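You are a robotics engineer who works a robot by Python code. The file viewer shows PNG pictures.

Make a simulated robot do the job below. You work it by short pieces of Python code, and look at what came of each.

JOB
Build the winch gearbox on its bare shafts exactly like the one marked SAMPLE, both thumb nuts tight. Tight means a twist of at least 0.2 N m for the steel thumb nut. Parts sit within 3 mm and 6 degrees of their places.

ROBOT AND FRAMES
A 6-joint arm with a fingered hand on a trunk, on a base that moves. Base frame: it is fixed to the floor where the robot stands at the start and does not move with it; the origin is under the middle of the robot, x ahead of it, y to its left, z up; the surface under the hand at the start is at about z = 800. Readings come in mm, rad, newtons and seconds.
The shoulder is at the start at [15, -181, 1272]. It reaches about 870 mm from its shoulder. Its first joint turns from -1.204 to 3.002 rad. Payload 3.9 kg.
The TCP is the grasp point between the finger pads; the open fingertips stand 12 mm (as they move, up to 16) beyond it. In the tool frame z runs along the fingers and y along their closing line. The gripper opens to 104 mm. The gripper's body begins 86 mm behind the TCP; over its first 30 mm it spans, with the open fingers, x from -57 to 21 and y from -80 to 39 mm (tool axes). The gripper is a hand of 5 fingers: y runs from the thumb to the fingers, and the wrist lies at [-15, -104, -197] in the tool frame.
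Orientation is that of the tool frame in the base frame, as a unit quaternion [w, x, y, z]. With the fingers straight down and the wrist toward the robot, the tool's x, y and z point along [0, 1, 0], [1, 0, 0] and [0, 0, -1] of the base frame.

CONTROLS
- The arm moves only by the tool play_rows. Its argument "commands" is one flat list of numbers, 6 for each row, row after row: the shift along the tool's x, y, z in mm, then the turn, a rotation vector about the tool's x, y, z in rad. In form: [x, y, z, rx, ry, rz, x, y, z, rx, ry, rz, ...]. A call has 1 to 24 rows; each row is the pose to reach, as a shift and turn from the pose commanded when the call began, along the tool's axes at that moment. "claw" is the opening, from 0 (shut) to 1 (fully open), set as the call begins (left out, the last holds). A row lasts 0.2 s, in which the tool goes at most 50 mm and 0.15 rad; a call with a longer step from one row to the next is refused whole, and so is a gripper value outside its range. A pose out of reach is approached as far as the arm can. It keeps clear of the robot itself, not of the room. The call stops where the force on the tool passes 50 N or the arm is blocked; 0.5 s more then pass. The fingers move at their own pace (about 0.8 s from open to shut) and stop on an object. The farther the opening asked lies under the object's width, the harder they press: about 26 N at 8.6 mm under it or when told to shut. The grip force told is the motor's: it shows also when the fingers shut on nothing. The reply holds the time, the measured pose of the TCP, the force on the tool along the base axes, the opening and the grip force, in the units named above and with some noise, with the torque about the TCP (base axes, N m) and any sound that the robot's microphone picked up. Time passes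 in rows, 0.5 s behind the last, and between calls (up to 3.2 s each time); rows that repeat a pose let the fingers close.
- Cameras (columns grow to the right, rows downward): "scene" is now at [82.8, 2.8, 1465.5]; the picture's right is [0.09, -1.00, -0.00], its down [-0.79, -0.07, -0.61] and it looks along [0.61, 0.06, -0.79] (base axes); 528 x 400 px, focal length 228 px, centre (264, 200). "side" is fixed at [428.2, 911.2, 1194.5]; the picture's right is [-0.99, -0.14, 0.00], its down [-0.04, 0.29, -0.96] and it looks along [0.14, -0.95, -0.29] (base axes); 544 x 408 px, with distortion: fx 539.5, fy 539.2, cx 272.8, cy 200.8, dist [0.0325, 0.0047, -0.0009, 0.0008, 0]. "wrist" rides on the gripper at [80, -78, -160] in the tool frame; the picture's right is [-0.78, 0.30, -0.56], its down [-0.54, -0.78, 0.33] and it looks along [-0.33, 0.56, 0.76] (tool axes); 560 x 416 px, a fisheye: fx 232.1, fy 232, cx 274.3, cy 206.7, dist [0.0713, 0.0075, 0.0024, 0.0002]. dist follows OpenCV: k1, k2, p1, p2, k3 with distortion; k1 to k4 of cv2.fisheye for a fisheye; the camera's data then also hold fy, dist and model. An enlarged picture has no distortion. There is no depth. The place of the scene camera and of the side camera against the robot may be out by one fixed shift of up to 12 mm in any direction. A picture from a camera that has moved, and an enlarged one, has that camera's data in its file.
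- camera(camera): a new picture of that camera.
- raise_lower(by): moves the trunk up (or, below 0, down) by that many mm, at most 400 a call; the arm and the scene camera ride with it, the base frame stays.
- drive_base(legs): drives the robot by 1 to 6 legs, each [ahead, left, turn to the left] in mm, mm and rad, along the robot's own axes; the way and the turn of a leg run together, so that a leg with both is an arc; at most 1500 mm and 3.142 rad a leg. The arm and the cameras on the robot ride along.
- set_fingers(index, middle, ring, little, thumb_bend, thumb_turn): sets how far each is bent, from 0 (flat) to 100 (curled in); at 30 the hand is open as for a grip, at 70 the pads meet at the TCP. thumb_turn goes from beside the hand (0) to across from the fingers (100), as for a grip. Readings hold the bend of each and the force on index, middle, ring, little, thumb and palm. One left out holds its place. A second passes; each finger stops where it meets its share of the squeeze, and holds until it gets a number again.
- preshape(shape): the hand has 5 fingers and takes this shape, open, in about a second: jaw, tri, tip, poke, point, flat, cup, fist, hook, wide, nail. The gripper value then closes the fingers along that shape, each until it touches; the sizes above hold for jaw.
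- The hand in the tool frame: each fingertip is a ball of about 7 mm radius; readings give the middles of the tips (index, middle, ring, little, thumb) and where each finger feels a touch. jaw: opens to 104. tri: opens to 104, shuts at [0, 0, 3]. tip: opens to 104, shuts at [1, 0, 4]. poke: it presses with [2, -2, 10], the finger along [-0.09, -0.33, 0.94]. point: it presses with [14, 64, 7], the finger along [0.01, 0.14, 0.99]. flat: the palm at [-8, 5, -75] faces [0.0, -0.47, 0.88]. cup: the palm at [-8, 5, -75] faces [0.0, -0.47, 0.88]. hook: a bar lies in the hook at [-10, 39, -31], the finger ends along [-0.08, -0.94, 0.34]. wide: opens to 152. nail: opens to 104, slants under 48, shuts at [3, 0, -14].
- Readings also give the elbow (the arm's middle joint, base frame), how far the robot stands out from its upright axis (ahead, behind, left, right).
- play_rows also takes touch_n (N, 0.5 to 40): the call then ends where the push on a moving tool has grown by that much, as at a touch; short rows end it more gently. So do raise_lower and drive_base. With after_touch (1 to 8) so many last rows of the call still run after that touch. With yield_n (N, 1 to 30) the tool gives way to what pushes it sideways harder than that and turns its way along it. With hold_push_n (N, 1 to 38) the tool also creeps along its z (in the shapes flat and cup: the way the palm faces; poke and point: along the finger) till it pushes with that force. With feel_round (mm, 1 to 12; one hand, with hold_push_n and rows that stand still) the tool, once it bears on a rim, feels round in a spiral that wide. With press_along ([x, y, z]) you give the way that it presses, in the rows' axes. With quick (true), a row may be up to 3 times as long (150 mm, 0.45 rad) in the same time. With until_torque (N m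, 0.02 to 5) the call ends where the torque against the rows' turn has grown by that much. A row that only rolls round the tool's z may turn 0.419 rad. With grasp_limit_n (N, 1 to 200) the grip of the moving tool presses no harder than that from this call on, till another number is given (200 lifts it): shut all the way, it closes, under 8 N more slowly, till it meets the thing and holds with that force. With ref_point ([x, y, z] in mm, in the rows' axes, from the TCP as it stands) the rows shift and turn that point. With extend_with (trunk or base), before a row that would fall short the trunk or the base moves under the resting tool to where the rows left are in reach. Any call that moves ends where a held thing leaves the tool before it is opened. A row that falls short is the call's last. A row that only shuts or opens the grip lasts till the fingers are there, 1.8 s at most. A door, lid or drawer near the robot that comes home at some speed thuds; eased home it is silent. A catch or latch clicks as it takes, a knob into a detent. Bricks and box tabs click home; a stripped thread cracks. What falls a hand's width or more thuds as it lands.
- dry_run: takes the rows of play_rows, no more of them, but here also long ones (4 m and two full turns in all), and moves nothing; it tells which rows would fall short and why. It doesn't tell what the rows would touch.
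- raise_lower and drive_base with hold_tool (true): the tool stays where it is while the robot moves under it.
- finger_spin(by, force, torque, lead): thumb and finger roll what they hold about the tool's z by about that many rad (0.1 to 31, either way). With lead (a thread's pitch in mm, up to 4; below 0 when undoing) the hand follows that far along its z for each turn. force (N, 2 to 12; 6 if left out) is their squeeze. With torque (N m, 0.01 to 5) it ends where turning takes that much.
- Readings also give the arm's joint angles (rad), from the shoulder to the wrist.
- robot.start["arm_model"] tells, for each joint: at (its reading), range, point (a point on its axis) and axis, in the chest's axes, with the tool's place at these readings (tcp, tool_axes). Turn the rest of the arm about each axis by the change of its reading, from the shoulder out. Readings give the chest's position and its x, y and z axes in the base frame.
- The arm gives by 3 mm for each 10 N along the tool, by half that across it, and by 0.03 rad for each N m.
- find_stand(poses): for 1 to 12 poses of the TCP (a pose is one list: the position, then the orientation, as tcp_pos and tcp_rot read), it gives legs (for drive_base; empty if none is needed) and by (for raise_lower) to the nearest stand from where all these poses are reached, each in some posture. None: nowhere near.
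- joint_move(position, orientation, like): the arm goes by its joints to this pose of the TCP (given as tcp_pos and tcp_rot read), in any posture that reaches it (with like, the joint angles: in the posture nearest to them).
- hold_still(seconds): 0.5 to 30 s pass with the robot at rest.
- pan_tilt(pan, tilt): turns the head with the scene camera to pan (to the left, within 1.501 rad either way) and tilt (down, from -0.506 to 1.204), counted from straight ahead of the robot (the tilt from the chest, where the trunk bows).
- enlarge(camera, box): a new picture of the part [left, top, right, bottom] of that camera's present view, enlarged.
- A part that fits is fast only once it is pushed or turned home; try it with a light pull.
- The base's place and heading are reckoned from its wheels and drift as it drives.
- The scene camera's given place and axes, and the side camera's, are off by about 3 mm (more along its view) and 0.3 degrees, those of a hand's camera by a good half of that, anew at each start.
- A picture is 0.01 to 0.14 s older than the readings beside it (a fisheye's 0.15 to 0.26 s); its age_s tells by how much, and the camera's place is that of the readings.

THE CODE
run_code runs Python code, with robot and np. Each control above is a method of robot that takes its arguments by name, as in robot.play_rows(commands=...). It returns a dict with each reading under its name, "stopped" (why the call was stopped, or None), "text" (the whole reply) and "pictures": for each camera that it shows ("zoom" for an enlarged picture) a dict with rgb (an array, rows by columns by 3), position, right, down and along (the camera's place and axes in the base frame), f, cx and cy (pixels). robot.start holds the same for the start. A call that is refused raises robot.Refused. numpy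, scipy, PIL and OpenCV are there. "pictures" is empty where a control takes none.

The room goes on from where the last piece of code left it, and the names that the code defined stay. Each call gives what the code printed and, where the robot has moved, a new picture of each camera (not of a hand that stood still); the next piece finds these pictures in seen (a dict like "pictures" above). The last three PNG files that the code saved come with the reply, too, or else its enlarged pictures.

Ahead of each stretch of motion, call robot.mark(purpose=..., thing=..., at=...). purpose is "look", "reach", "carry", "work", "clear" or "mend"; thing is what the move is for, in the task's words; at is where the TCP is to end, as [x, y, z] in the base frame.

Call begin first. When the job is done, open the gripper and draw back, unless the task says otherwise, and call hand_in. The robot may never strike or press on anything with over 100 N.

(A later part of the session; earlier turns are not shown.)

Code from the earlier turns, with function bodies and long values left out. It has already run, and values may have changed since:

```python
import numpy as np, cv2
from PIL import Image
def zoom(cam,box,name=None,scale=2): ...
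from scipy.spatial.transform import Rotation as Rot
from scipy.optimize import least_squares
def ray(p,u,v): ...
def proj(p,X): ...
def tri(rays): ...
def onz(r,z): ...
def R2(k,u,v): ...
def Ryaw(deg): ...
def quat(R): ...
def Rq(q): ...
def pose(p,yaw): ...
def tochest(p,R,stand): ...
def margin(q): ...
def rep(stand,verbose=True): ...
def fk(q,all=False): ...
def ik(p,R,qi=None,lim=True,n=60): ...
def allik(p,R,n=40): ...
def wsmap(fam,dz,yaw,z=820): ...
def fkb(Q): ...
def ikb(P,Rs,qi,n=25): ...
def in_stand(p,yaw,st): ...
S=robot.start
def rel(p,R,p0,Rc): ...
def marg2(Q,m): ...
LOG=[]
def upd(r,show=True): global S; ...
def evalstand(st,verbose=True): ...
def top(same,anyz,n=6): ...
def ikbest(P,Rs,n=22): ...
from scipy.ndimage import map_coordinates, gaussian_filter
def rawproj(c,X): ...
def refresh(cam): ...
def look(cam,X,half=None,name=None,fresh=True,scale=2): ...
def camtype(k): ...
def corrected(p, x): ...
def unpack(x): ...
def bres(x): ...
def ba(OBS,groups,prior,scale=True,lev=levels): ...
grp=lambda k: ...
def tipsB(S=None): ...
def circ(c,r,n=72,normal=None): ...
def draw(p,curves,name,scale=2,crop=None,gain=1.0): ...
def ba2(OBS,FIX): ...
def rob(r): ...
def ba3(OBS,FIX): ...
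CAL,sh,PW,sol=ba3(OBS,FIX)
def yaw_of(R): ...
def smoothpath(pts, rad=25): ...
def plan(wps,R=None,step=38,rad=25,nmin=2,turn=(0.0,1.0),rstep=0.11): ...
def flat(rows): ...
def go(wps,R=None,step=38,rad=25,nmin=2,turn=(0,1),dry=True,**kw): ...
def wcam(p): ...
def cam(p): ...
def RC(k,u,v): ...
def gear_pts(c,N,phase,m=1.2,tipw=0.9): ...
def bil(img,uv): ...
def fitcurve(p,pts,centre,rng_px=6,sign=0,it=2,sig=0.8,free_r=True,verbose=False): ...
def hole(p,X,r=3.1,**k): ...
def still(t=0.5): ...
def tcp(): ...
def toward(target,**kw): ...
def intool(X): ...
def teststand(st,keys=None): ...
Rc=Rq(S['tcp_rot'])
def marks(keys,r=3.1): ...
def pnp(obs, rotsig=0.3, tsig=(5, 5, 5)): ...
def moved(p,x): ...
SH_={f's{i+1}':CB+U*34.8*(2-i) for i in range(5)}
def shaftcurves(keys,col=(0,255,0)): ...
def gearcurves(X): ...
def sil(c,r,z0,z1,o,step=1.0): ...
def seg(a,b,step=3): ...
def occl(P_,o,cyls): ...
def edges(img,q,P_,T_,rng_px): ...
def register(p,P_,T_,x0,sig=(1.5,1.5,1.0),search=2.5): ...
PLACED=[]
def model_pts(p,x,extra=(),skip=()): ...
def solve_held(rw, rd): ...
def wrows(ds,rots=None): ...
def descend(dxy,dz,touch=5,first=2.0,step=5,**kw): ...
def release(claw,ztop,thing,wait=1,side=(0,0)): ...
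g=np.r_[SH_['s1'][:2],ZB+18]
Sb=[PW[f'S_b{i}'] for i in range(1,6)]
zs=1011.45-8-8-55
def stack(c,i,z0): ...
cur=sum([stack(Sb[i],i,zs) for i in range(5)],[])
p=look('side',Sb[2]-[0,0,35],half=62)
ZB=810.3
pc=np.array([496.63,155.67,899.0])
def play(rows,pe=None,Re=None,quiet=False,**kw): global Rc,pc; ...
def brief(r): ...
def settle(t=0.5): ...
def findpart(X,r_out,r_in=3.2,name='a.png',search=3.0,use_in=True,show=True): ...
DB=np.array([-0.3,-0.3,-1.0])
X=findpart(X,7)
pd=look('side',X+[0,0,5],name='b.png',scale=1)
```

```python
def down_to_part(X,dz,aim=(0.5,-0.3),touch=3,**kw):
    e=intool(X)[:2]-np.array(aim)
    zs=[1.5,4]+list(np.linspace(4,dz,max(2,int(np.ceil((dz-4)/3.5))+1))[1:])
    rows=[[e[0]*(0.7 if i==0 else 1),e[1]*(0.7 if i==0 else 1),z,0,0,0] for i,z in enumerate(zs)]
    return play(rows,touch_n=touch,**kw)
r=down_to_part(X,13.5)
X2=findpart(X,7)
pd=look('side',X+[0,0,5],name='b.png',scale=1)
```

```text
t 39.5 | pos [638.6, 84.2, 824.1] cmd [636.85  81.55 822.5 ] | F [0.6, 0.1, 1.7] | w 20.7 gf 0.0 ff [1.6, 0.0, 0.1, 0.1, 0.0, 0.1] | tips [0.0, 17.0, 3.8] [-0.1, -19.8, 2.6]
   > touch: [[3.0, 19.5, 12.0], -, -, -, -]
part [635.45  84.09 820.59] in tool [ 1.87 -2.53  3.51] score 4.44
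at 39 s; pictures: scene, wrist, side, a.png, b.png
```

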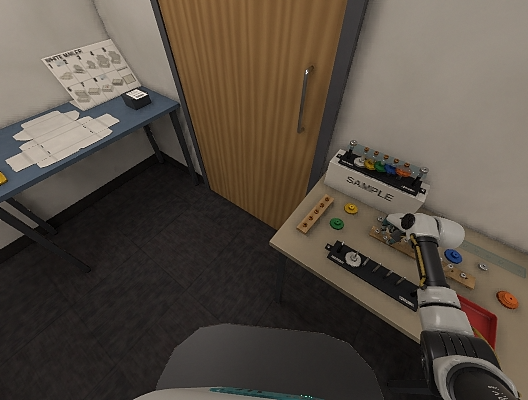

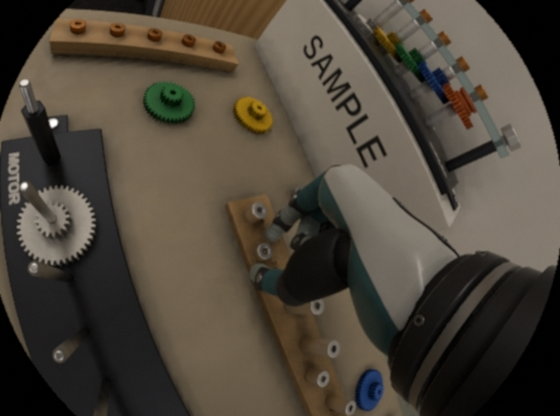

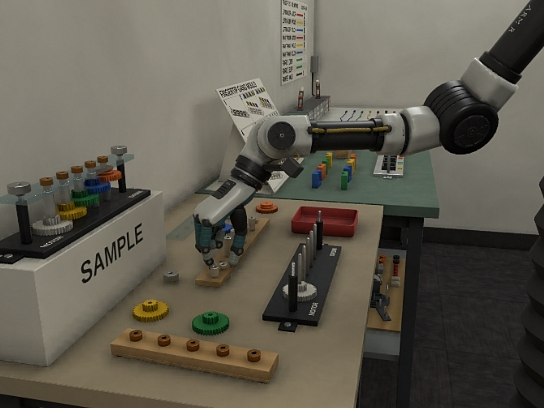

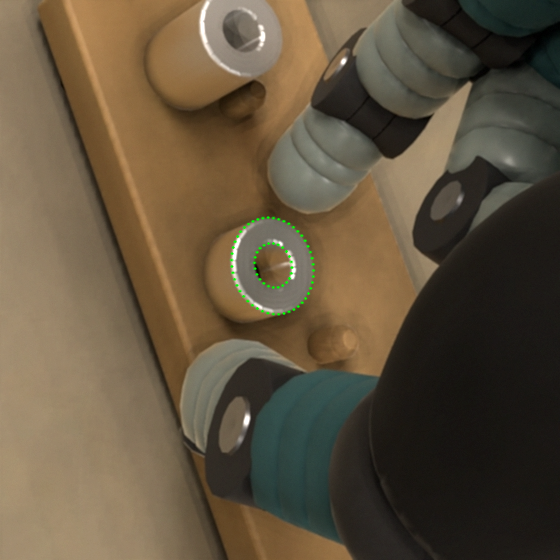

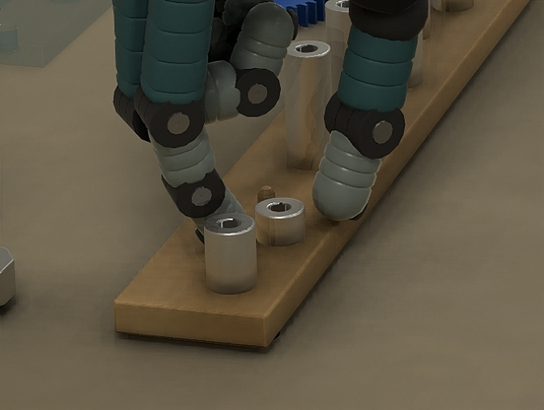

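```python
r=play([[0.5,-0.7,1.0,0,0,0],[0.8,-1.2,1.5,0,0,0]])
r=play([[0,0,0,0,0,0]]*2,claw=0,grasp_limit_n=8)
X2=findpart(X+[0,0,0.5],7)
pd=look('side',X+[0,0,5],name='b.png',scale=2)
```

```text
t 40.1 | pos [637.9, 82.6, 824.1] cmd [635.41  81.44 821.  ] | F [-0.9, 0.9, 4.9] | w 22.2 gf 0.1 ff [4.8, 0.1, 0.0, 0.0, 0.4, 0.0] | tips [-0.4, 18.4, 4.0] [-0.1, -19.8, 2.6]
   > touch: [[3.7, 19.6, 12.2], -, -, -, [-3.0, -22.7, 11.9]]
t 41.9 | pos [637.6, 82.6, 824.6] cmd [635.41  81.44 821.  ] | F [1.6, 0.3, 6.1] | w 4.4 gf 8.2 ff [13.7, 0.0, 0.1, 0.1, 7.4, 0.0] | tips [0.6, 9.7, 4.6] [0.8, -11.7, 2.7]
   > mean force: [1.37, 0.81, 6.11]
   > touch: [[2.3, 9.8, 8.8], -, -, -, [-0.1, -5.5, 3.8]]
part [638.05  82.3  821.09] in tool [-0.5   0.14  3.51] score 2.92
at 42 s; pictures: scene, wrist, side, a.png, b.png
```

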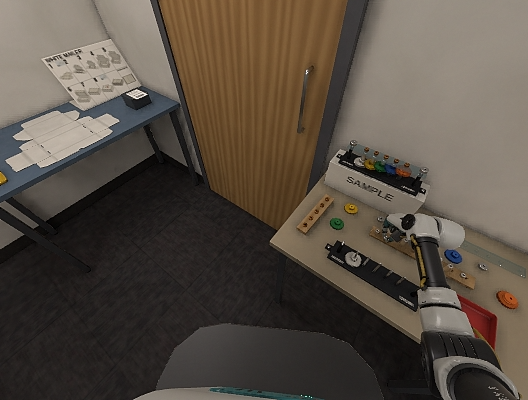

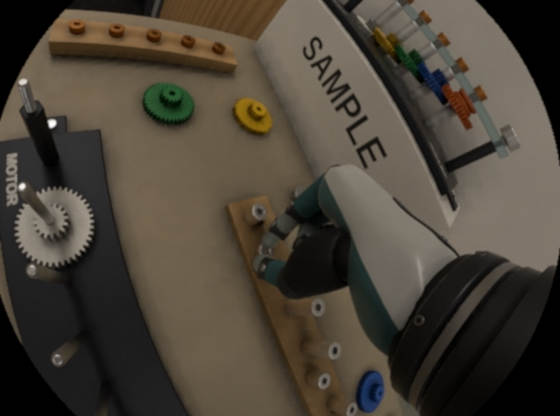

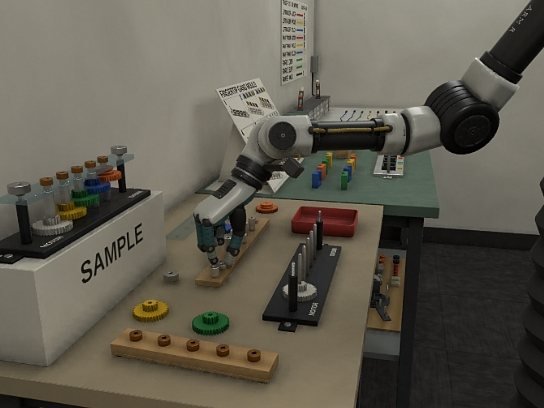

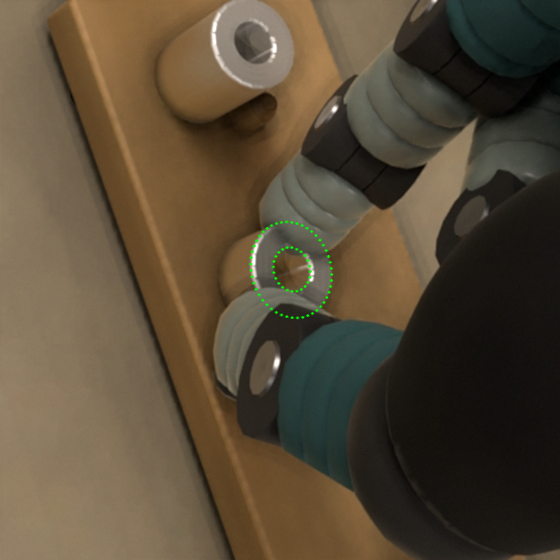

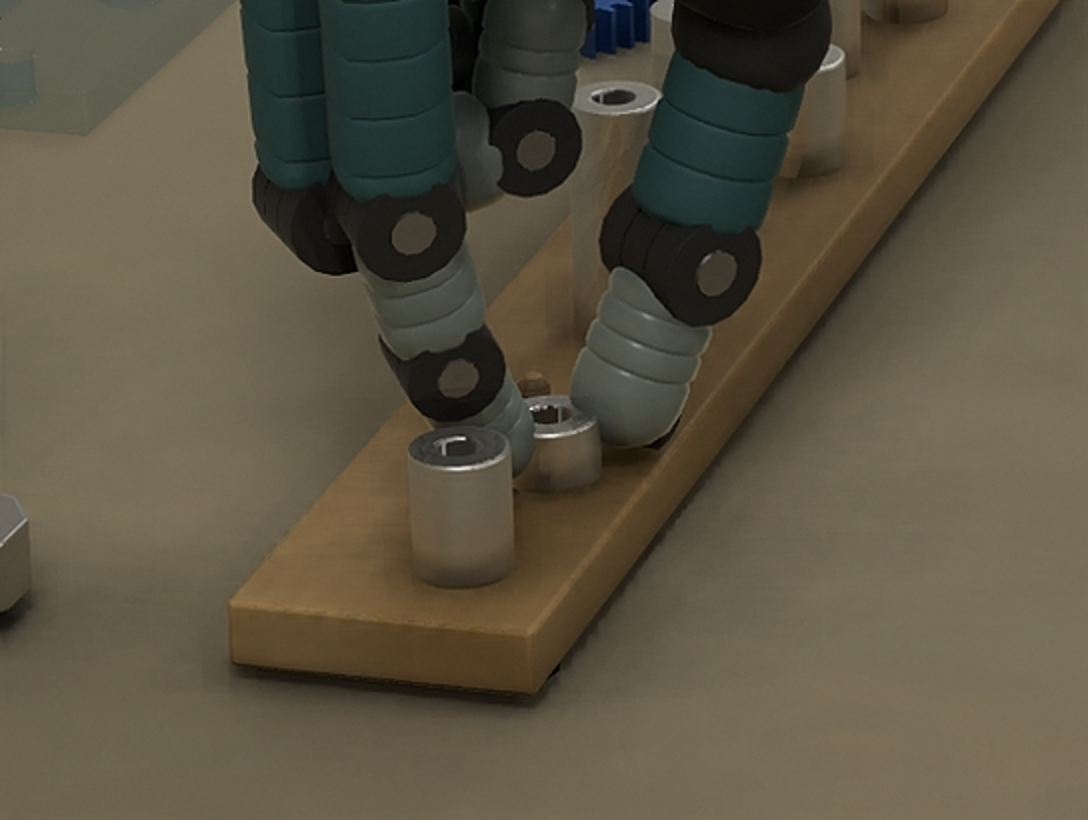

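```python
robot.mark(purpose='carry',thing='9 mm spacer for the second shaft',at=[496.,122.,846.])
r=play(wrows([[0,0,z] for z in (3,7,13,21,29,35,38)]))
settle()
def spcurves(X,h,ax=(0,0,1),r=7):
    ax=np.array(ax,float);ax/=np.linalg.norm(ax)
    return [circ(X,r,60,ax),circ(X,3.2,30,ax),(circ(X-ax*h,r,60,ax),(255,255,0))]
pw=look('wrist',tcp());pd=look('side',tcp()-DB)
Image.fromarray(pw['rgb']).resize((1120,1120),Image.BICUBIC).crop((260,260,860,860)).save('a.png')
Image.fromarray(pd['rgb']).resize((2176,1640),Image.BICUBIC).crop((688,500,1488,1140)).save('b.png')
```

```text
t 43.7 | pos [637.5, 83.6, 859.0] cmd [635.41  81.44 859.  ] | F [0.7, -0.7, 0.8] | w 4.4 gf 8.0 ff [8.3, 0.0, 0.0, 0.0, 8.3, 0.1] | tips [0.6, 9.7, 4.6] [0.0, -11.5, 2.7]
   > touch: [[1.2, 7.6, 5.4], -, -, -, [0.1, -5.8, 3.3]]
at 44 s; pictures: scene, wrist, side, a.png, b.png
```

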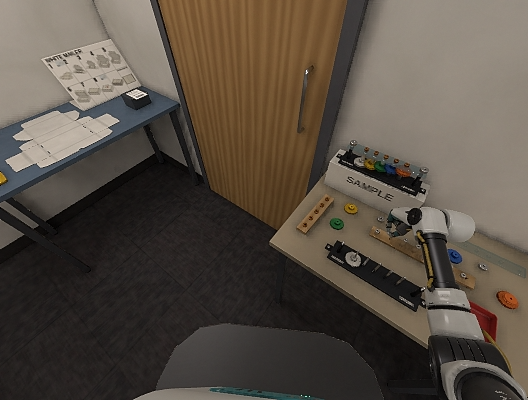

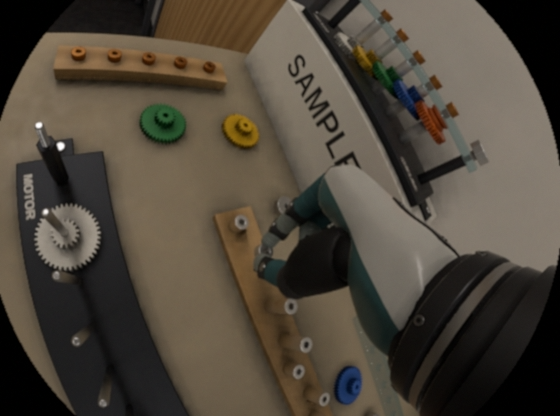

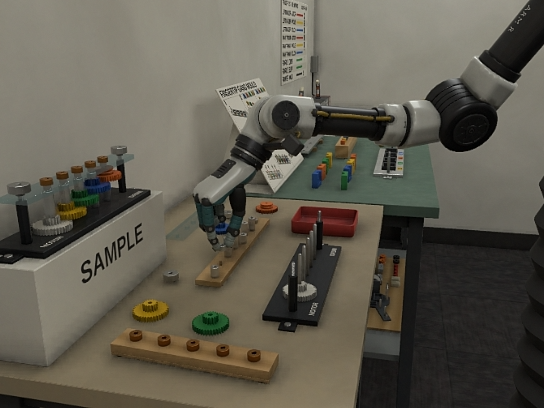

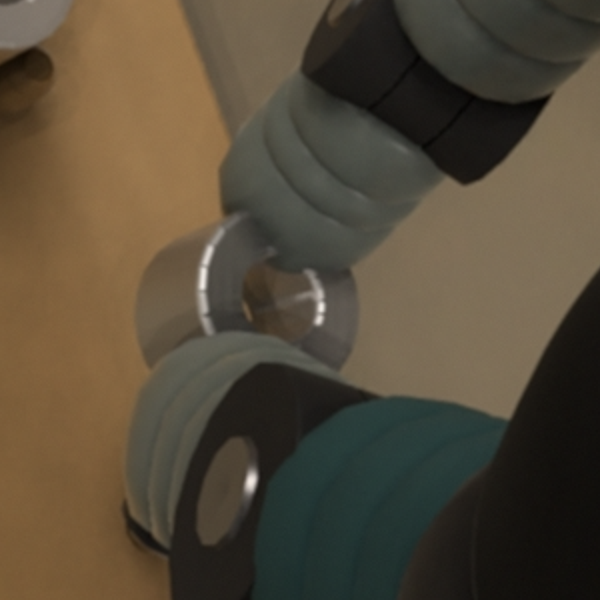

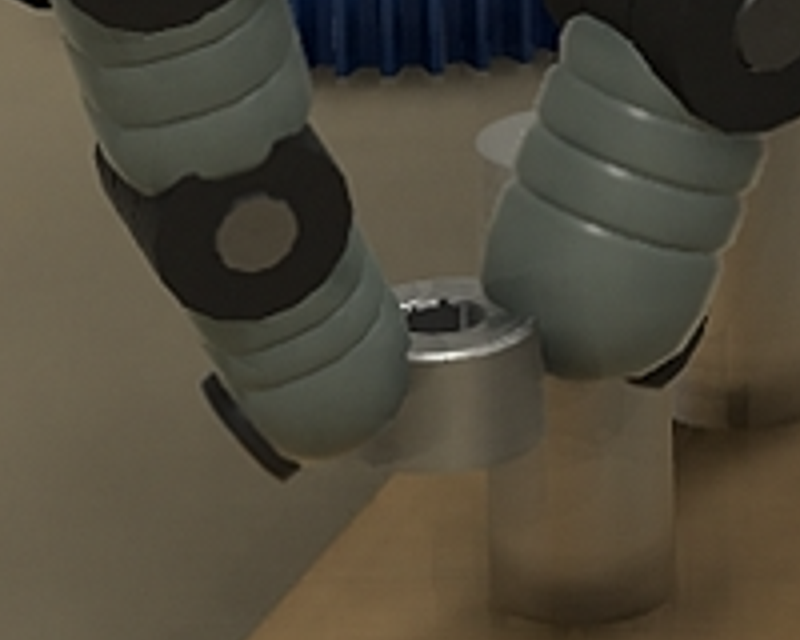

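```python
def finger_caps(Db):
    R=Rq(S['tcp_rot']);t=tcp()-Db;F=np.array(S['fingertips']);i,th=F[0],F[4]
    L_=[(i,i+[0,7.9,-10.7],7.0),(i+[0,7.9,-10.7],i+[0,15,-34],9),(th,th+[0,-12.3,-17.7],8.4),(th+[0,-12.3,-17.7],th+[0,-21.8,-53],11)]
    if S['shape']=='nail': L_=NAILCAPS(i,th)
    return [(t+R@a,t+R@b,r) for a,b,r in L_]
def hidden(P_,o,caps):
    m=np.zeros(len(P_),bool);d=P_-o;L_=np.linalg.norm(d,axis=1);d=d/L_[:,None]
    for a,b,r in caps:
        for t in np.linspace(0,1,8):
            c=a+(b-a)*t-o;s=d@c;m|=(np.linalg.norm(c-s[:,None]*d,axis=1)<r)&(s<L_+r*0.7)
    return m
def frame(ax):
    ax=np.array(ax,float);ax/=np.linalg.norm(ax);e1=np.cross([0,1.,0],ax);e1/=np.linalg.norm(e1);return np.stack([e1,np.cross(ax,e1),ax],1)
def part_edges(kind,o):
    """edge points and tangents in the part's frame (top centre, z up); o is the camera there"""
    h=np.array([o[0],o[1],0]);h/=np.linalg.norm(h);a0=np.arctan2(h[1],h[0]);P_=[];T_=[]
    def arc(r,z,a,b,n):
        t=a0+np.radians(np.linspace(a,b,n));P_.append(np.stack([r*np.cos(t),r*np.sin(t),0*t+z],1));T_.append(np.stack([-np.sin(t),np.cos(t),0*t],1))
    def cyl(r,z0,z1,top=True,bottom=True):
        a,b=sil([0,0,0],r,z0+0.6,z1-0.6,o,0.5 if z1-z0<15 else 0.8);P_.append(a);T_.append(b)
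        if bottom: arc(r-0.15,z0+0.1,-75,75,30)
        if top: arc(r-0.15,z1-0.1,105,255,24)
    if kind[0]=='spacer': cyl(7,-kind[1],0);arc(6.8,-0.2,-75,75,20)
    if kind[0]=='bush': cyl(8,-8,0);arc(7.8,-0.2,-75,75,20);cyl(BUSH_R,-BUSH_H,-8,top=False)
    if kind[0]=='gear': arc(3.2,0,0,355,60)
    if kind[0]=='nut': arc(NUT_HOLE,0,0,355,60)
    return np.concatenate(P_),np.concatenate(T_)
def fit_part(kind,views,X0,ax0,caps,tilt_sig=4,search=1.6):
    data=[]
    A0=frame(ax0)
    for p,q in views:
        img=gaussian_filter(np.sqrt(p['rgb'].astype(float)+4)*16,(0.7,0.7,0))
        Pl,Tl=part_edges(kind,A0.T@(q['position']-X0));k=~hidden(X0+Pl@A0.T,q['position'],caps)
        data.append([img,q,Pl[k],Tl[k],np.gradient(img,axis=1),np.gradient(img,axis=0)])
    # a coarse search in each picture, then a joint fit
    targets=[];shifts=[]
    for img,q,Pl,Tl,gx,gy in data:
        uv,nm,s,gm=edges(img,q,X0+Pl@A0.T,Tl@A0.T,1);k=q['f']/((X0-q['position'])@q['along']);n=int(search*k)+1;best=None
        for du in np.arange(-n,n+.1,1):
            for dv in np.arange(-n,n+.1,1):
                ui=np.clip((uv+[du,dv]).astype(int),0,[img.shape[1]-1,img.shape[0]-1])
                g=np.linalg.norm(gx[ui[:,1],ui[:,0]]*nm[:,:1]+gy[ui[:,1],ui[:,0]]*nm[:,1:],axis=1);sc=np.sqrt(g).mean()-0.02*np.hypot(du,dv)/k
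                if best is None or sc>best[0]: best=(sc,du,dv)
        shifts.append(np.array(best[1:]))
    o=data[0][1]['position'];d=X0-o;hh=np.cross(np.cross(d,[0,0,1.]),d);hh/=np.linalg.norm(hh)
    def pose(x): return X0+x[:3],frame(np.array(ax0)/ax0[2]+[x[3],x[4],0])
    x=np.zeros(6)
    for it,rp in enumerate((3,2.5,1.5)):
        X,A=pose(x);tg_=[]
        for vi,(img,q,Pl,Tl,gx,gy) in enumerate(data):
            q2=dict(q)
            if it==0: q2['cx']=q['cx']+shifts[vi][0];q2['cy']=q['cy']+shifts[vi][1]
            uv,nm,s,gm=edges(img,q2,X+Pl@A.T+(hh*x[5] if vi==0 else 0),Tl@A.T,rp)
            j=gm[:,1:-1].argmax(1)+1;i=np.arange(len(j));a,b,c=gm[i,j-1],gm[i,j],gm[i,j+1]
            off=s[j]+0.25*np.clip(0.5*(a-c)/(a-2*b+c-1e-9),-1,1);w=np.clip(b/1.0,0,1)*(j>1)*(j<len(s)-2)
            tg_.append((uv+nm*off[:,None],nm,w))
        def f(x,raw=False):
            X,A=pose(x);out=[]
            for vi,((img,q,Pl,Tl,gx,gy),(t,nm,w)) in enumerate(zip(data,tg_)):
                e=np.sum((proj(q,X+Pl@A.T+(hh*x[5] if vi==0 else 0))-t)*nm,1)
                out.append((np.abs(e)<0.8)&(w>0.4) if raw else 0.5*w*rob(e/0.6))
            return out if raw else np.concatenate(out+[x[:3]/3,x[3:5]/np.radians(tilt_sig),[x[5]/0.7]])
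        x=least_squares(f,x).x
    X,A=pose(x);inl=f(x,True)
    return X,A[:,2],hh*x[5],[(X+dd[2]@A.T+(hh*x[5] if vi==0 else 0),m) for vi,(dd,m) in enumerate(zip(data,inl))]
def partcurves(kind,X,ax):
    if kind[0]=='spacer': return spcurves(X,kind[1],ax)
    if kind[0]=='gear': return [circ(X,10.8,80,ax),circ(X,3.2,30,ax),(circ(X-10*ax,26.1,140,ax),(255,0,0)),(circ(X-18*ax,26.1,140,ax),(255,255,0))]
    if kind[0]=='bush': return spcurves(X,8,ax,8)+[(circ(X-BUSH_H*ax,BUSH_R,40,ax),(255,0,0))]
    if kind[0]=='nut': return [circ(X,NUT_R,70,ax),circ(X,NUT_HOLE,30,ax),(circ(X-NUT_K*ax,NUT_R,70,ax),(255,255,0)),(circ(X-14*ax,NUT_B,40,ax),(255,0,0))]
def height(kind): return {'spacer':kind[-1],'gear':18,'bush':globals().get('BUSH_H',16),'nut':14}[kind[0]]
def cropat(im,q,X,w,h,scale=2):
    u,v=(proj(q,X)*scale).astype(int);u=min(max(u,w//2),im.shape[1]-w//2);v=min(max(v,h//2),im.shape[0]-h//2)
    return im[v-h//2:v+h//2,u-w//2:u+w//2]
LASTX=np.r_[DB,0,0,0]
def hover_measure(kind,key,name='a.png',skip=(),tilt_sig=4):
    global HELD,LASTX,LAST
    R=Rq(S['tcp_rot']);H=height(kind)
    Xg=tcp()+R@HELD[0]-LASTX[:3];ax=R@HELD[1]
    pw=look('wrist',(Xg+SH_[key])/2+LASTX[:3],half=60);pd=look('side',Xg-[0,0,H/2])
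    ex=[(Xg,28,Xg[2]-18,Xg[2]-10)] if kind[0]=='gear' else [(Xg,(9 if kind[0]!='nut' else 15),Xg[2]-H,Xg[2])]
    P_,T_=model_pts(pw,LASTX,extra=ex,skip=skip)
    x1,Pm,inl=register(pw,P_,T_,LASTX,search=2.6);qw=moved(pw,x1);qd=cam(pd)
    Xg=tcp()+R@HELD[0]-x1[:3]
    X,ax,slide,pts=fit_part(kind,[(pw,qw),(pd,qd)],Xg,ax,finger_caps(x1[:3]),tilt_sig=tilt_sig if kind[0] not in('gear','nut') else 0.01)
    B=X-ax*H;LASTX=x1;HELD=(R.T@(X+slide+x1[:3]-tcp()),R.T@ax)
    LAST=dict(pw=pw,pd=pd,qw=qw,qd=qd,X=X,ax=ax,B=B,slide=slide)
    print('reg',x1[:3],'inl %.2f/%d'%(inl.mean(),len(inl)),'| slide %.2f'%np.linalg.norm(slide),'inl',[('%.2f/%d'%(m.mean(),len(m))) for _,m in pts],'| tilt deg',np.degrees(ax[:2]),'| in tool',HELD[0])
    print('bottom off shaft',B-SH_[key],'top off',X-SH_[key])
    a=draw(qw,shaftcurves(SH_,(0,255,255))+partcurves(kind,X+slide,ax)+[(Pm[inl],(255,0,255)),(pts[0][0][pts[0][1]],(255,0,255))],None,gain=1.5)
    b=draw(qd,shaftcurves([key],(0,255,255))+partcurves(kind,X,ax)+[(pts[1][0][pts[1][1]],(255,0,255))],None,gain=1.3)
    Image.fromarray(np.hstack([cropat(a,qw,(X+SH_[key])/2,620,820),cropat(b,qd,X-ax*H/2,480,820)])).save(name)
    return B-SH_[key]
def hover_target(key,kind,gap=3.5,yaw=None):
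    R=Rc if yaw is None else Ryaw(yaw)
    bot=R@HELD[0]-R@HELD[1]*height(kind)
    return SH_[key]+[0,0,gap]+LASTX[:3]-bot
HELD=(np.array([0.3,0.3,3.5]),np.array([0,0,-1.]))
LASTX=np.array([0.7,0.1,-1.5,0,0,0])
kind=('spacer',9)
t=hover_target('s2',kind)-[2.0,0.9,1.0];print(t)
r=go([[625,88,895],[t[0],t[1],t[2]+12],t],rad=20,step=32)
settle();brief(S)
e=hover_measure(kind,'s2')
```

```text
[494.93 121.08 890.65]
t 46.3 | pos [496.0, 122.6, 891.5] cmd [494.93 121.08 890.65] | F [0.5, 0.7, 0.2] | w 4.4 gf 8.3 ff [8.2, 0.1, 0.0, 0.0, 8.1, 0.1] | tips [0.6, 9.7, 4.6] [0.0, -11.5, 2.7]
   > touch: [[1.6, 6.8, 4.9], -, -, -, [0.0, -6.6, 3.9]]
t 46.8 | pos [496.0, 121.5, 890.1] cmd [494.93 121.08 890.65] | F [0.0, -0.2, 0.5] | w 4.4 gf 8.1 ff [8.2, 0.1, 0.0, 0.0, 8.2, 0.0] | tips [0.6, 9.7, 4.6] [0.0, -11.5, 2.7]
   > mean force: [0.35, -0.17, -0.69]
   > touch: [[1.5, 6.8, 5.6], -, -, -, [-1.0, -5.7, 4.3]]
reg [-1.86 -0.87 -0.91] inl 0.81/108 | slide 0.58 inl ['0.56/48', '0.90/50'] | tilt deg [1.49 1.38] | in tool [2.18 0.04 3.2 ]
bottom off shaft [-0.46  1.66  1.34] top off [-0.22  1.87 10.34]
at 47 s; pictures: scene, wrist, side, a.png
```

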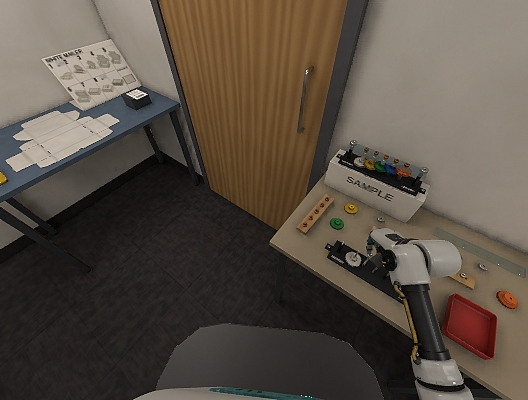

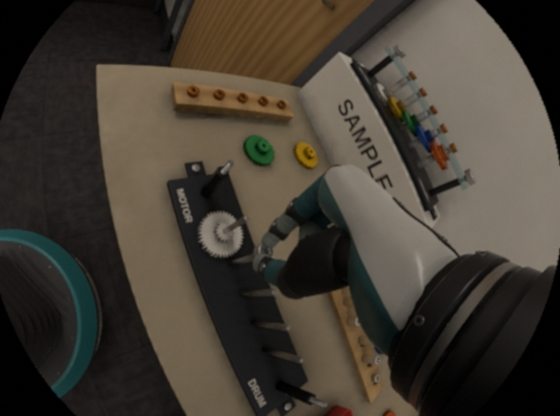

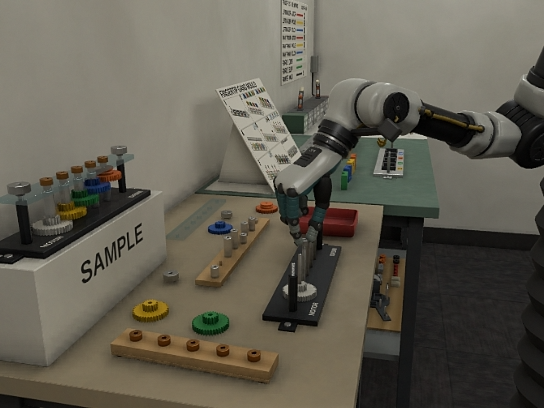

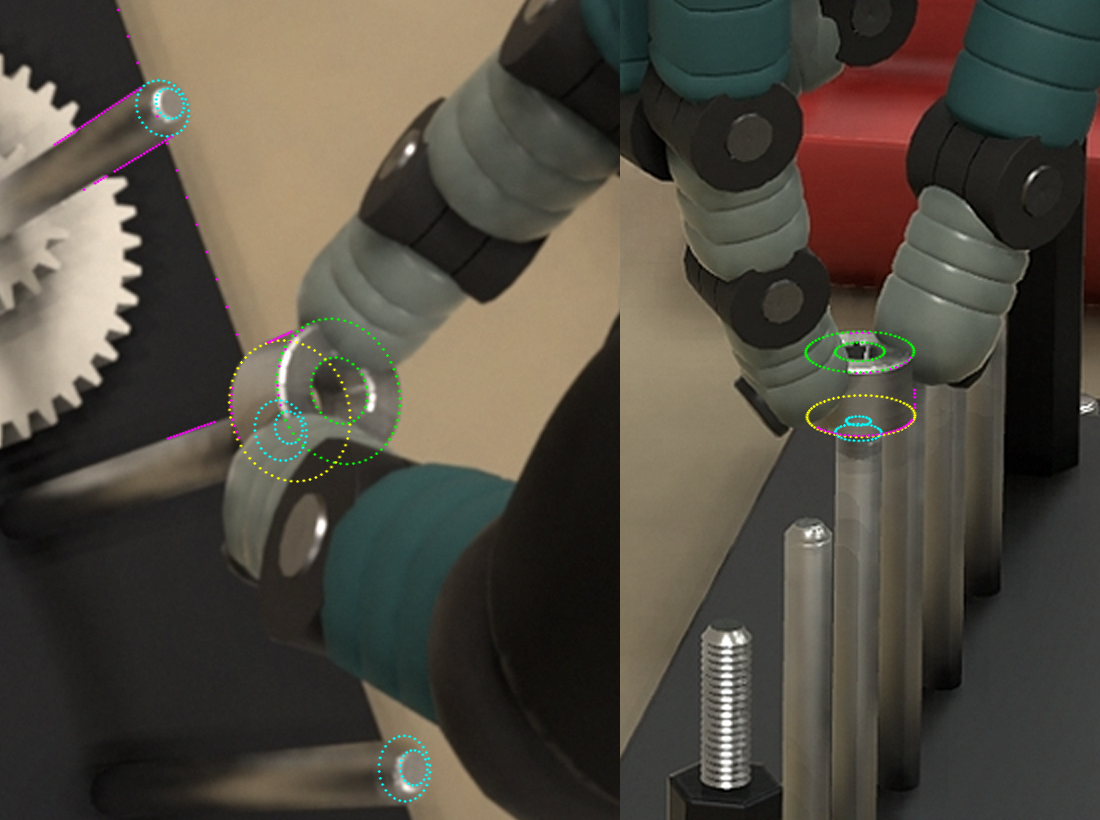

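```python
r=play(wrows([[0.3,-1.1,0.2],[0.46,-1.66,0.2]]),quiet=True)
settle();brief(S)
e=hover_measure(kind,'s2')
```

```text
t 49.2 | pos [497.0, 121.3, 891.9] cmd [495.14 120.31 890.79] | F [0.2, 0.2, 0.1] | w 0.2 gf 7.6 ff [0.0, 0.1, 0.0, 0.0, 0.0, 0.0] | tips [2.2, 3.4, 2.9] [1.1, -6.6, 2.4]
   > mean force: [0.1, -0.06, -0.03]
reg [-1.21 -1.02 -0.48] inl 0.94/135 | slide 2.49 inl ['0.30/27', '0.59/44'] | tilt deg [-2.    5.68] | in tool [2.98 0.33 0.59]
bottom off shaft [-1.4   1.92  4.29] top off [-1.71  2.81 13.24]
at 49 s; pictures: scene, wrist, side, a.png
```

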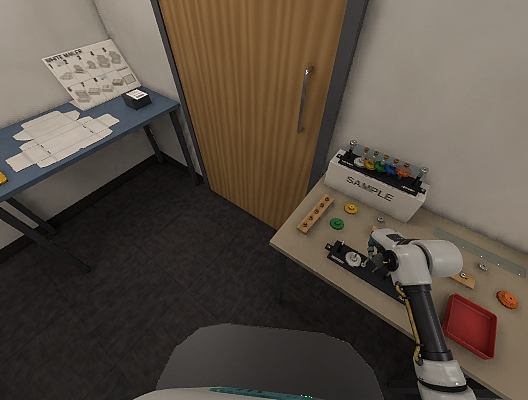

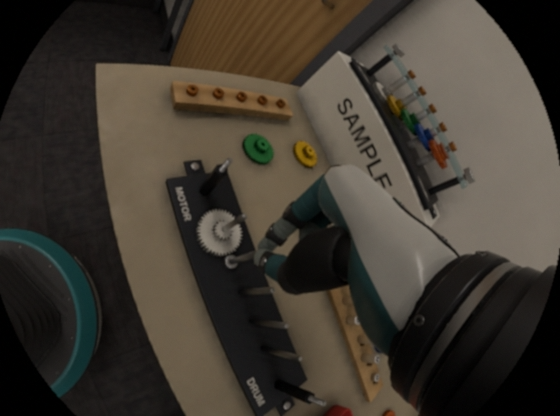

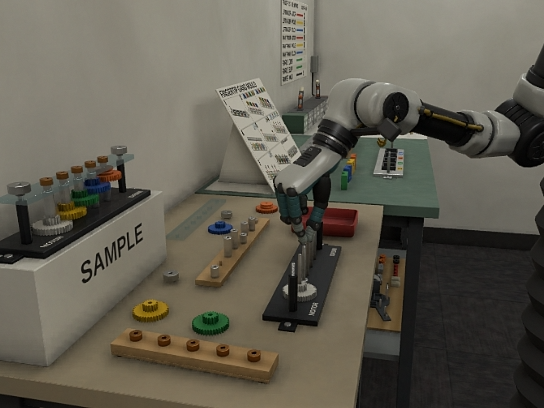

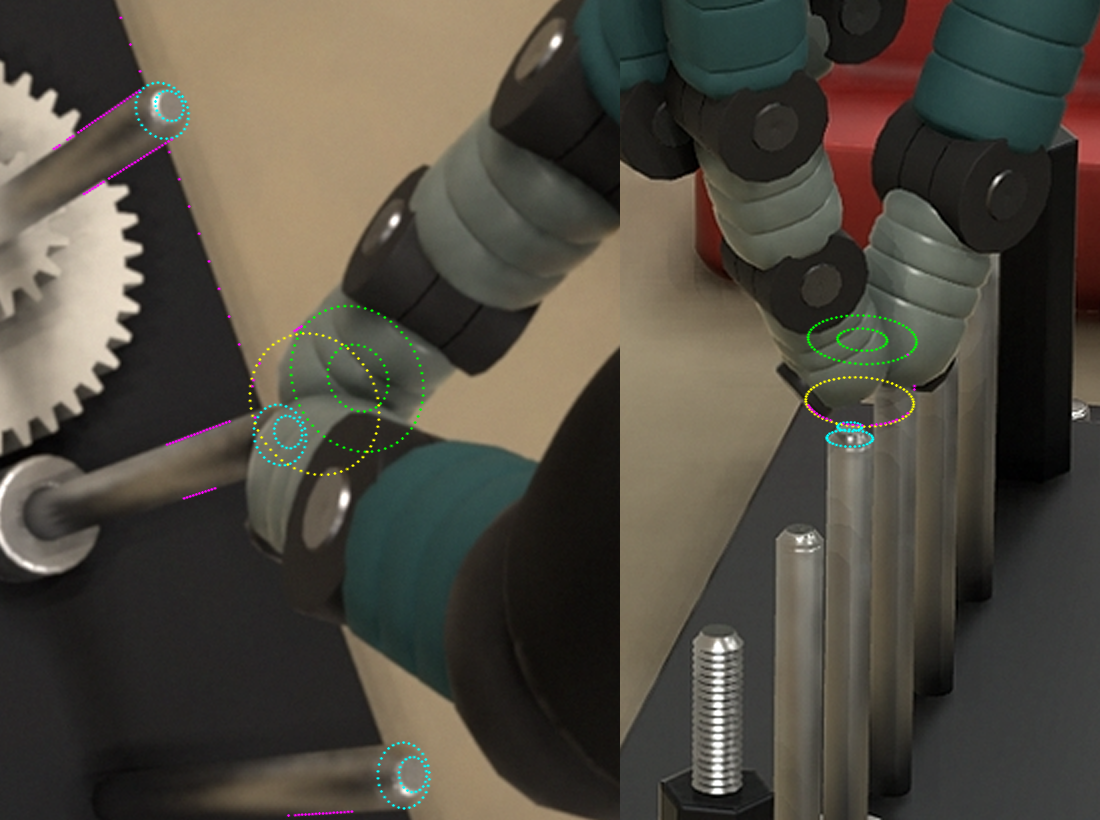

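```python
for l in LOG[-3:]: print(l['text'],'\n')
c=np.r_[SH_['s2'][:2],ZB+9]
pw=look('wrist',c+LASTX[:3]);draw(moved(pw,LASTX),spcurves(c,9),'a.png',gain=1.5,scale=1)
ps=look('scene',c,name='b.png')
```

```text
clock: 46.8
tcp_pos: [496.0, 121.5, 890.1]
tcp_rot: [0.0, 0.436, 0.9, -0.001]
force: [0.0, -0.2, 0.5]
mean force: [0.35, -0.17, -0.69]
wrist_torque: [0.01, -0.03, -0.04]
width: 4.4
gripper_force: 8.1
shape: tip
bend: [65.0, 100.0, 100.0, 100.0, 67.0, 100.0]
finger forces: [8.2, 0.1, 0.0, 0.0, 8.2, 0.0]
fingertips: [[0.6, 9.7, 4.6], [-9.0, -2.3, -58.0], [-26.4, -5.4, -65.2], [-36.4, -5.2, -70.3], [0.0, -11.5, 2.7]]
touch: [[1.5, 6.8, 5.6], -, -, -, [-1.0, -5.7, 4.3]]
joint angles: [-0.106, 0.356, 0.0, 2.0, 0.408, -1.223, -0.066]
elbow: [134.3, -61.7, 1030.5]
trunk travel left (down, up): [-445.0, 12.0]
robot x, y, heading: [-1.1, 200.9, 0.45]
stands out: [457.0, 309.0, 285.0, 367.0]
chest position: [-27.0, 187.2, 1342.5]
chest axes: [[0.8998, 0.4362, -0.0007], [-0.4362, 0.8998, 0.0027], [0.0018, -0.0021, 1.0]]
head pan, tilt: [0.089, 0.89] 

clock: 48.7
tcp_pos: [497.1, 121.3, 892.0]
tcp_rot: [0.0, 0.436, 0.9, -0.001]
force: [-0.6, -0.5, 0.2]
wrist_torque: [-0.01, 0.03, 0.01]
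width: 0.8
gripper_force: 8.0
shape: tip
bend: [71.0, 100.0, 100.0, 100.0, 69.0, 100.0]
finger forces: [0.0, 0.0, 0.1, 0.1, 0.0, 0.1]
fingertips: [[1.9, 3.9, 4.1], [-9.5, -1.8, -58.5], [-25.4, -3.9, -65.7], [-36.4, -5.2, -70.3], [1.1, -6.6, 2.4]]
joint angles: [-0.108, 0.368, 0.0, 2.0, 0.417, -1.218, -0.063]
elbow: [134.7, -62.9, 1035.1]
joints allow a turn about the tool's z of: [0.698, -1.571]
trunk travel left (down, up): [-445.0, 12.0]
robot x, y, heading: [-1.1, 200.9, 0.45]
stands out: [457.0, 309.0, 285.0, 370.0]
chest position: [-27.0, 187.2, 1342.5]
chest axes: [[0.8998, 0.4362, -0.0007], [-0.4362, 0.8998, 0.0028], [0.0018, -0.0022, 1.0]]
head pan, tilt: [0.089, 0.89]
stopped in row 2: the held thing left the tool; the commanded pose is now the measured one 

clock: 49.2
tcp_pos: [497.0, 121.3, 891.9]
tcp_rot: [0.0, 0.436, 0.9, -0.001]
force: [0.2, 0.2, 0.1]
mean force: [0.1, -0.06, -0.03]
wrist_torque: [-0.04, -0.01, -0.03]
width: 0.2
gripper_force: 7.6
shape: tip
bend: [71.0, 100.0, 100.0, 100.0, 69.0, 100.0]
finger forces: [0.0, 0.1, 0.0, 0.0, 0.0, 0.0]
fingertips: [[2.2, 3.4, 2.9], [-9.5, -1.8, -58.5], [-25.4, -3.9, -65.7], [-36.4, -5.2, -70.3], [1.1, -6.6, 2.4]]
joint angles: [-0.108, 0.368, 0.0, 2.0, 0.417, -1.218, -0.063]
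elbow: [134.7, -62.9, 1035.1]
trunk travel left (down, up): [-445.0, 12.0]
robot x, y, heading: [-1.1, 200.9, 0.45]
stands out: [457.0, 309.0, 285.0, 370.0]
chest position: [-27.0, 187.2, 1342.5]
chest axes: [[0.8998, 0.4362, -0.0007], [-0.4362, 0.8998, 0.0028], [0.0018, -0.0022, 1.0]]
head pan, tilt: [0.089, 0.89]
at 49 s; pictures: a.png, b.png
```

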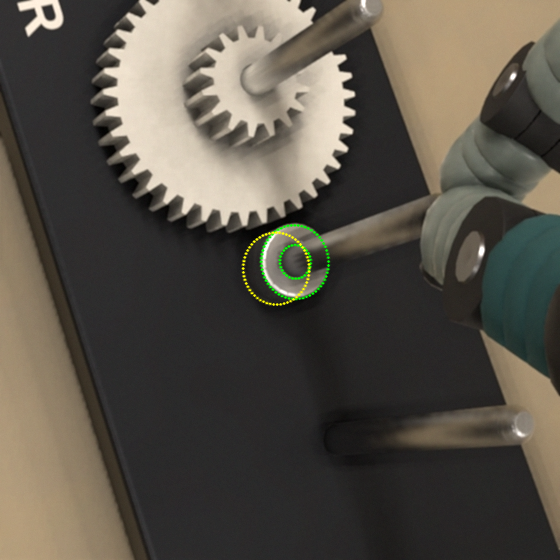

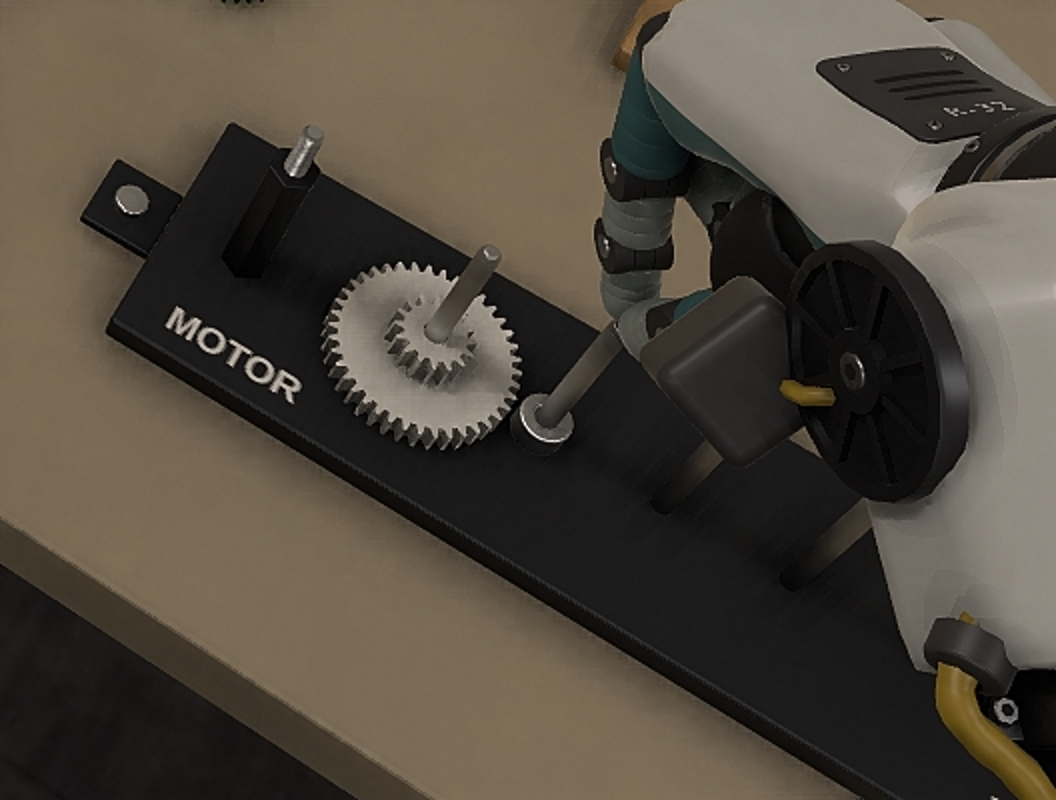

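```python
pc=tcp()-[0.5,0.5,0.3];Rc=Ryaw(38.3)
PLACED.append((SH_['s2'],7,ZB,ZB+9))
X=PW['yellow']+DB
robot.mark(purpose='reach',thing='yellow gear',at=[float(X[0]),float(X[1]),819.])
r=go([[570,150,896],[X[0],X[1],870],[X[0],X[1],833]],R=25,claw=0.30,rad=30,turn=(0,0.8))
settle();brief(S)
X=findpart(X,None)
pd=look('side',X+[20,0,30],half=80,name='b.png',scale=1)
```

```text
t 52.5 | pos [711.1, 227.5, 832.1] cmd [711.51 228.53 833.  ] | F [0.1, 0.3, 0.0] | w 30.1 gf 0.0 ff [0.0, 0.0, 0.1, 0.0, 0.0, 0.0] | tips [-0.5, 23.3, 3.6] [-0.2, -24.1, 3.3]
t 53.0 | pos [711.5, 227.6, 832.4] cmd [711.51 228.53 833.  ] | F [0.4, 0.9, 0.2] | w 30.1 gf 0.2 ff [0.0, 0.0, 0.1, 0.0, 0.0, 0.0] | tips [-0.5, 23.3, 3.6] [-0.2, -24.1, 3.3]
   > mean force: [0.07, -0.31, 0.15]
part [710.4  229.44 817.46] in tool [ 2.17 -0.16 14.94] score 4.93
at 53 s; pictures: scene, wrist, side, a.png, b.png
```

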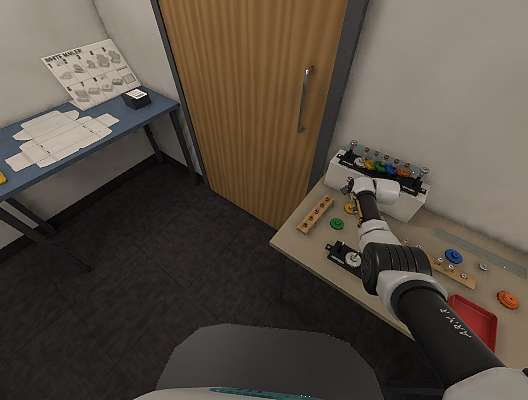

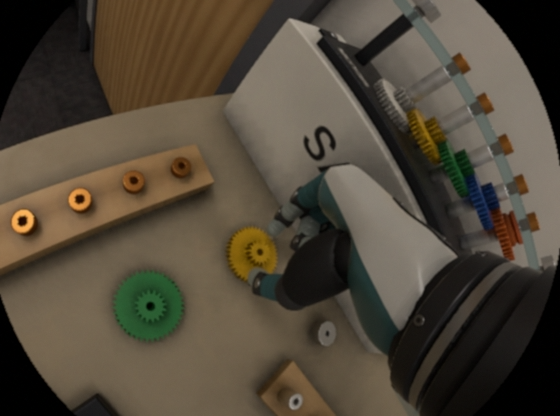

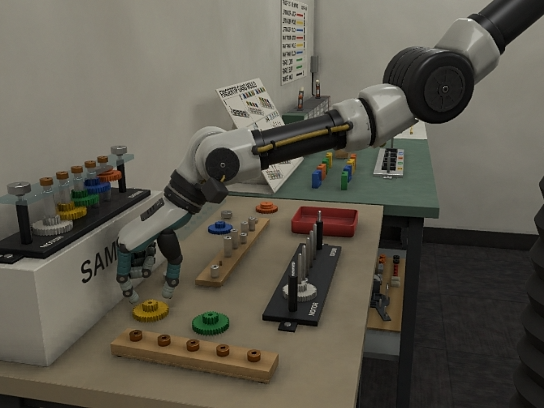

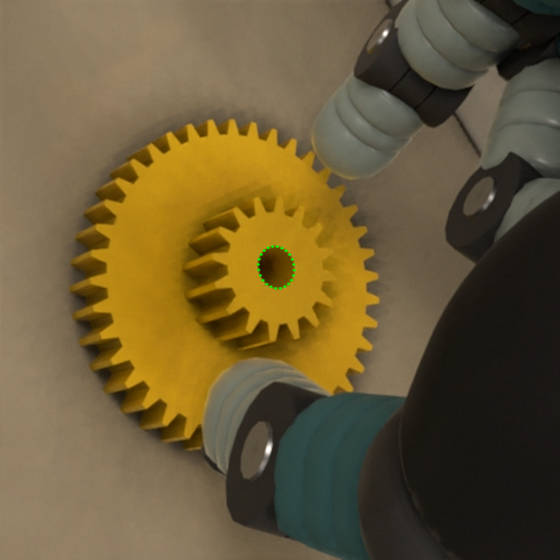

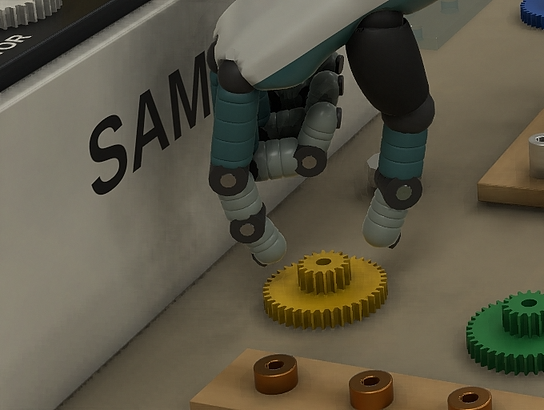

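```python
r=down_to_part(X,14.2,aim=(0.8,0.0),claw=0.26)
X2=findpart(X,None)
pd=look('side',X+[0,0,5],name='b.png',scale=1)
```

```text
t 54.8 | pos [711.6, 229.7, 819.3] cmd [710.79 229.7  819.9 ] | F [-0.8, 0.4, 1.4] | w 26.2 gf 0.1 ff [1.1, 0.1, 0.0, 0.0, 0.1, 0.0] | tips [0.0, 20.2, 3.8] [0.7, -22.0, 3.2]
   > touch: [[3.4, 22.4, 12.2], -, -, -, -]
   > stopped in row 5: the force on the tool changed by as much as was asked; the commanded pose now lies on the row's line, as far along as the tool got
part [711.64 228.06 817.46] in tool [-1.5  -0.65  1.84] score 4.77
at 55 s; pictures: scene, wrist, side, a.png, b.png
```

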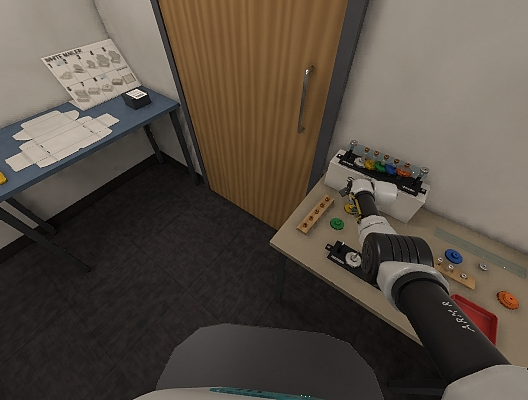

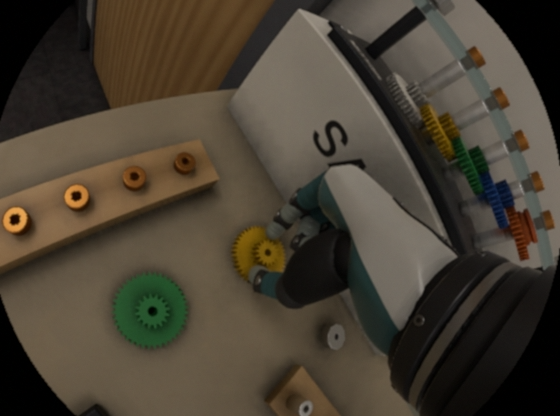

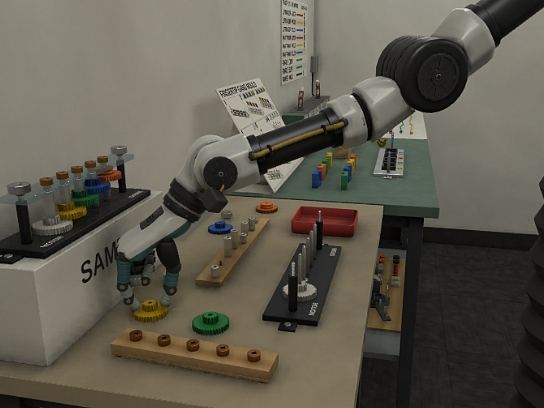

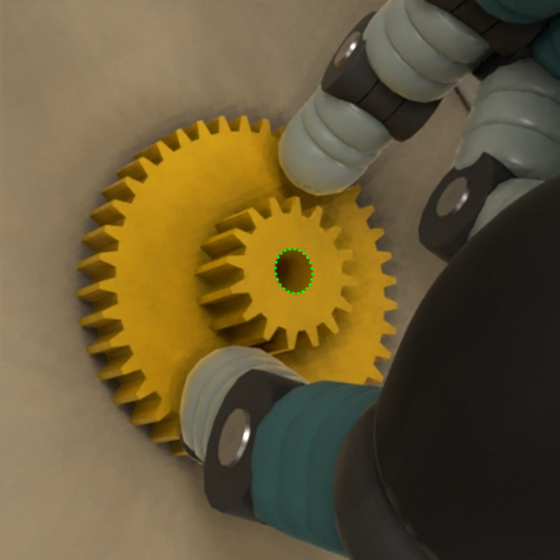

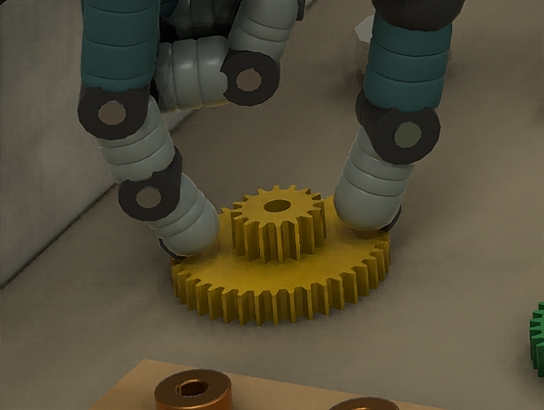

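```python
r=play([[-0.8,0,0,0,0,0]]*2,claw=0,grasp_limit_n=10)
X2=findpart(X,None,show=False)
robot.mark(purpose='carry',thing='yellow gear',at=[496.,122.,839.])
r=play(wrows([[0,0,z] for z in (3,8,15,23,29,32)]))
pw=look('wrist',tcp(),name='a.png',scale=1);pd=look('side',tcp()-DB-[0,0,8],name='b.png',scale=1)
```

```text
t 56.1 | pos [712.1, 227.7, 819.8] cmd [711.12 228.98 819.9 ] | F [-0.6, 0.8, 1.9] | w 12.1 gf 9.9 ff [11.2, 0.0, 0.0, 0.0, 10.1, 0.0] | tips [0.1, 12.1, 4.6] [-0.1, -15.0, 2.4]
   > touch: [[0.7, 9.2, 5.1], -, -, -, [-0.1, -10.0, 2.5]]
part [709.82 227.69 817.46] in tool [ 0.96 -2.06  2.34] score 4.63
t 57.7 | pos [711.4, 228.1, 852.5] cmd [711.12 228.98 851.9 ] | F [0.6, -0.4, 0.4] | w 13.0 gf 9.6 ff [9.7, 0.0, 0.0, 0.0, 9.8, 0.0] | tips [0.1, 12.1, 4.6] [-0.1, -15.0, 2.4]
   > touch: [[0.9, 8.0, 3.9], -, -, -, [-0.1, -10.5, 3.2]]
at 58 s; pictures: scene, wrist, side, a.png, b.png
```

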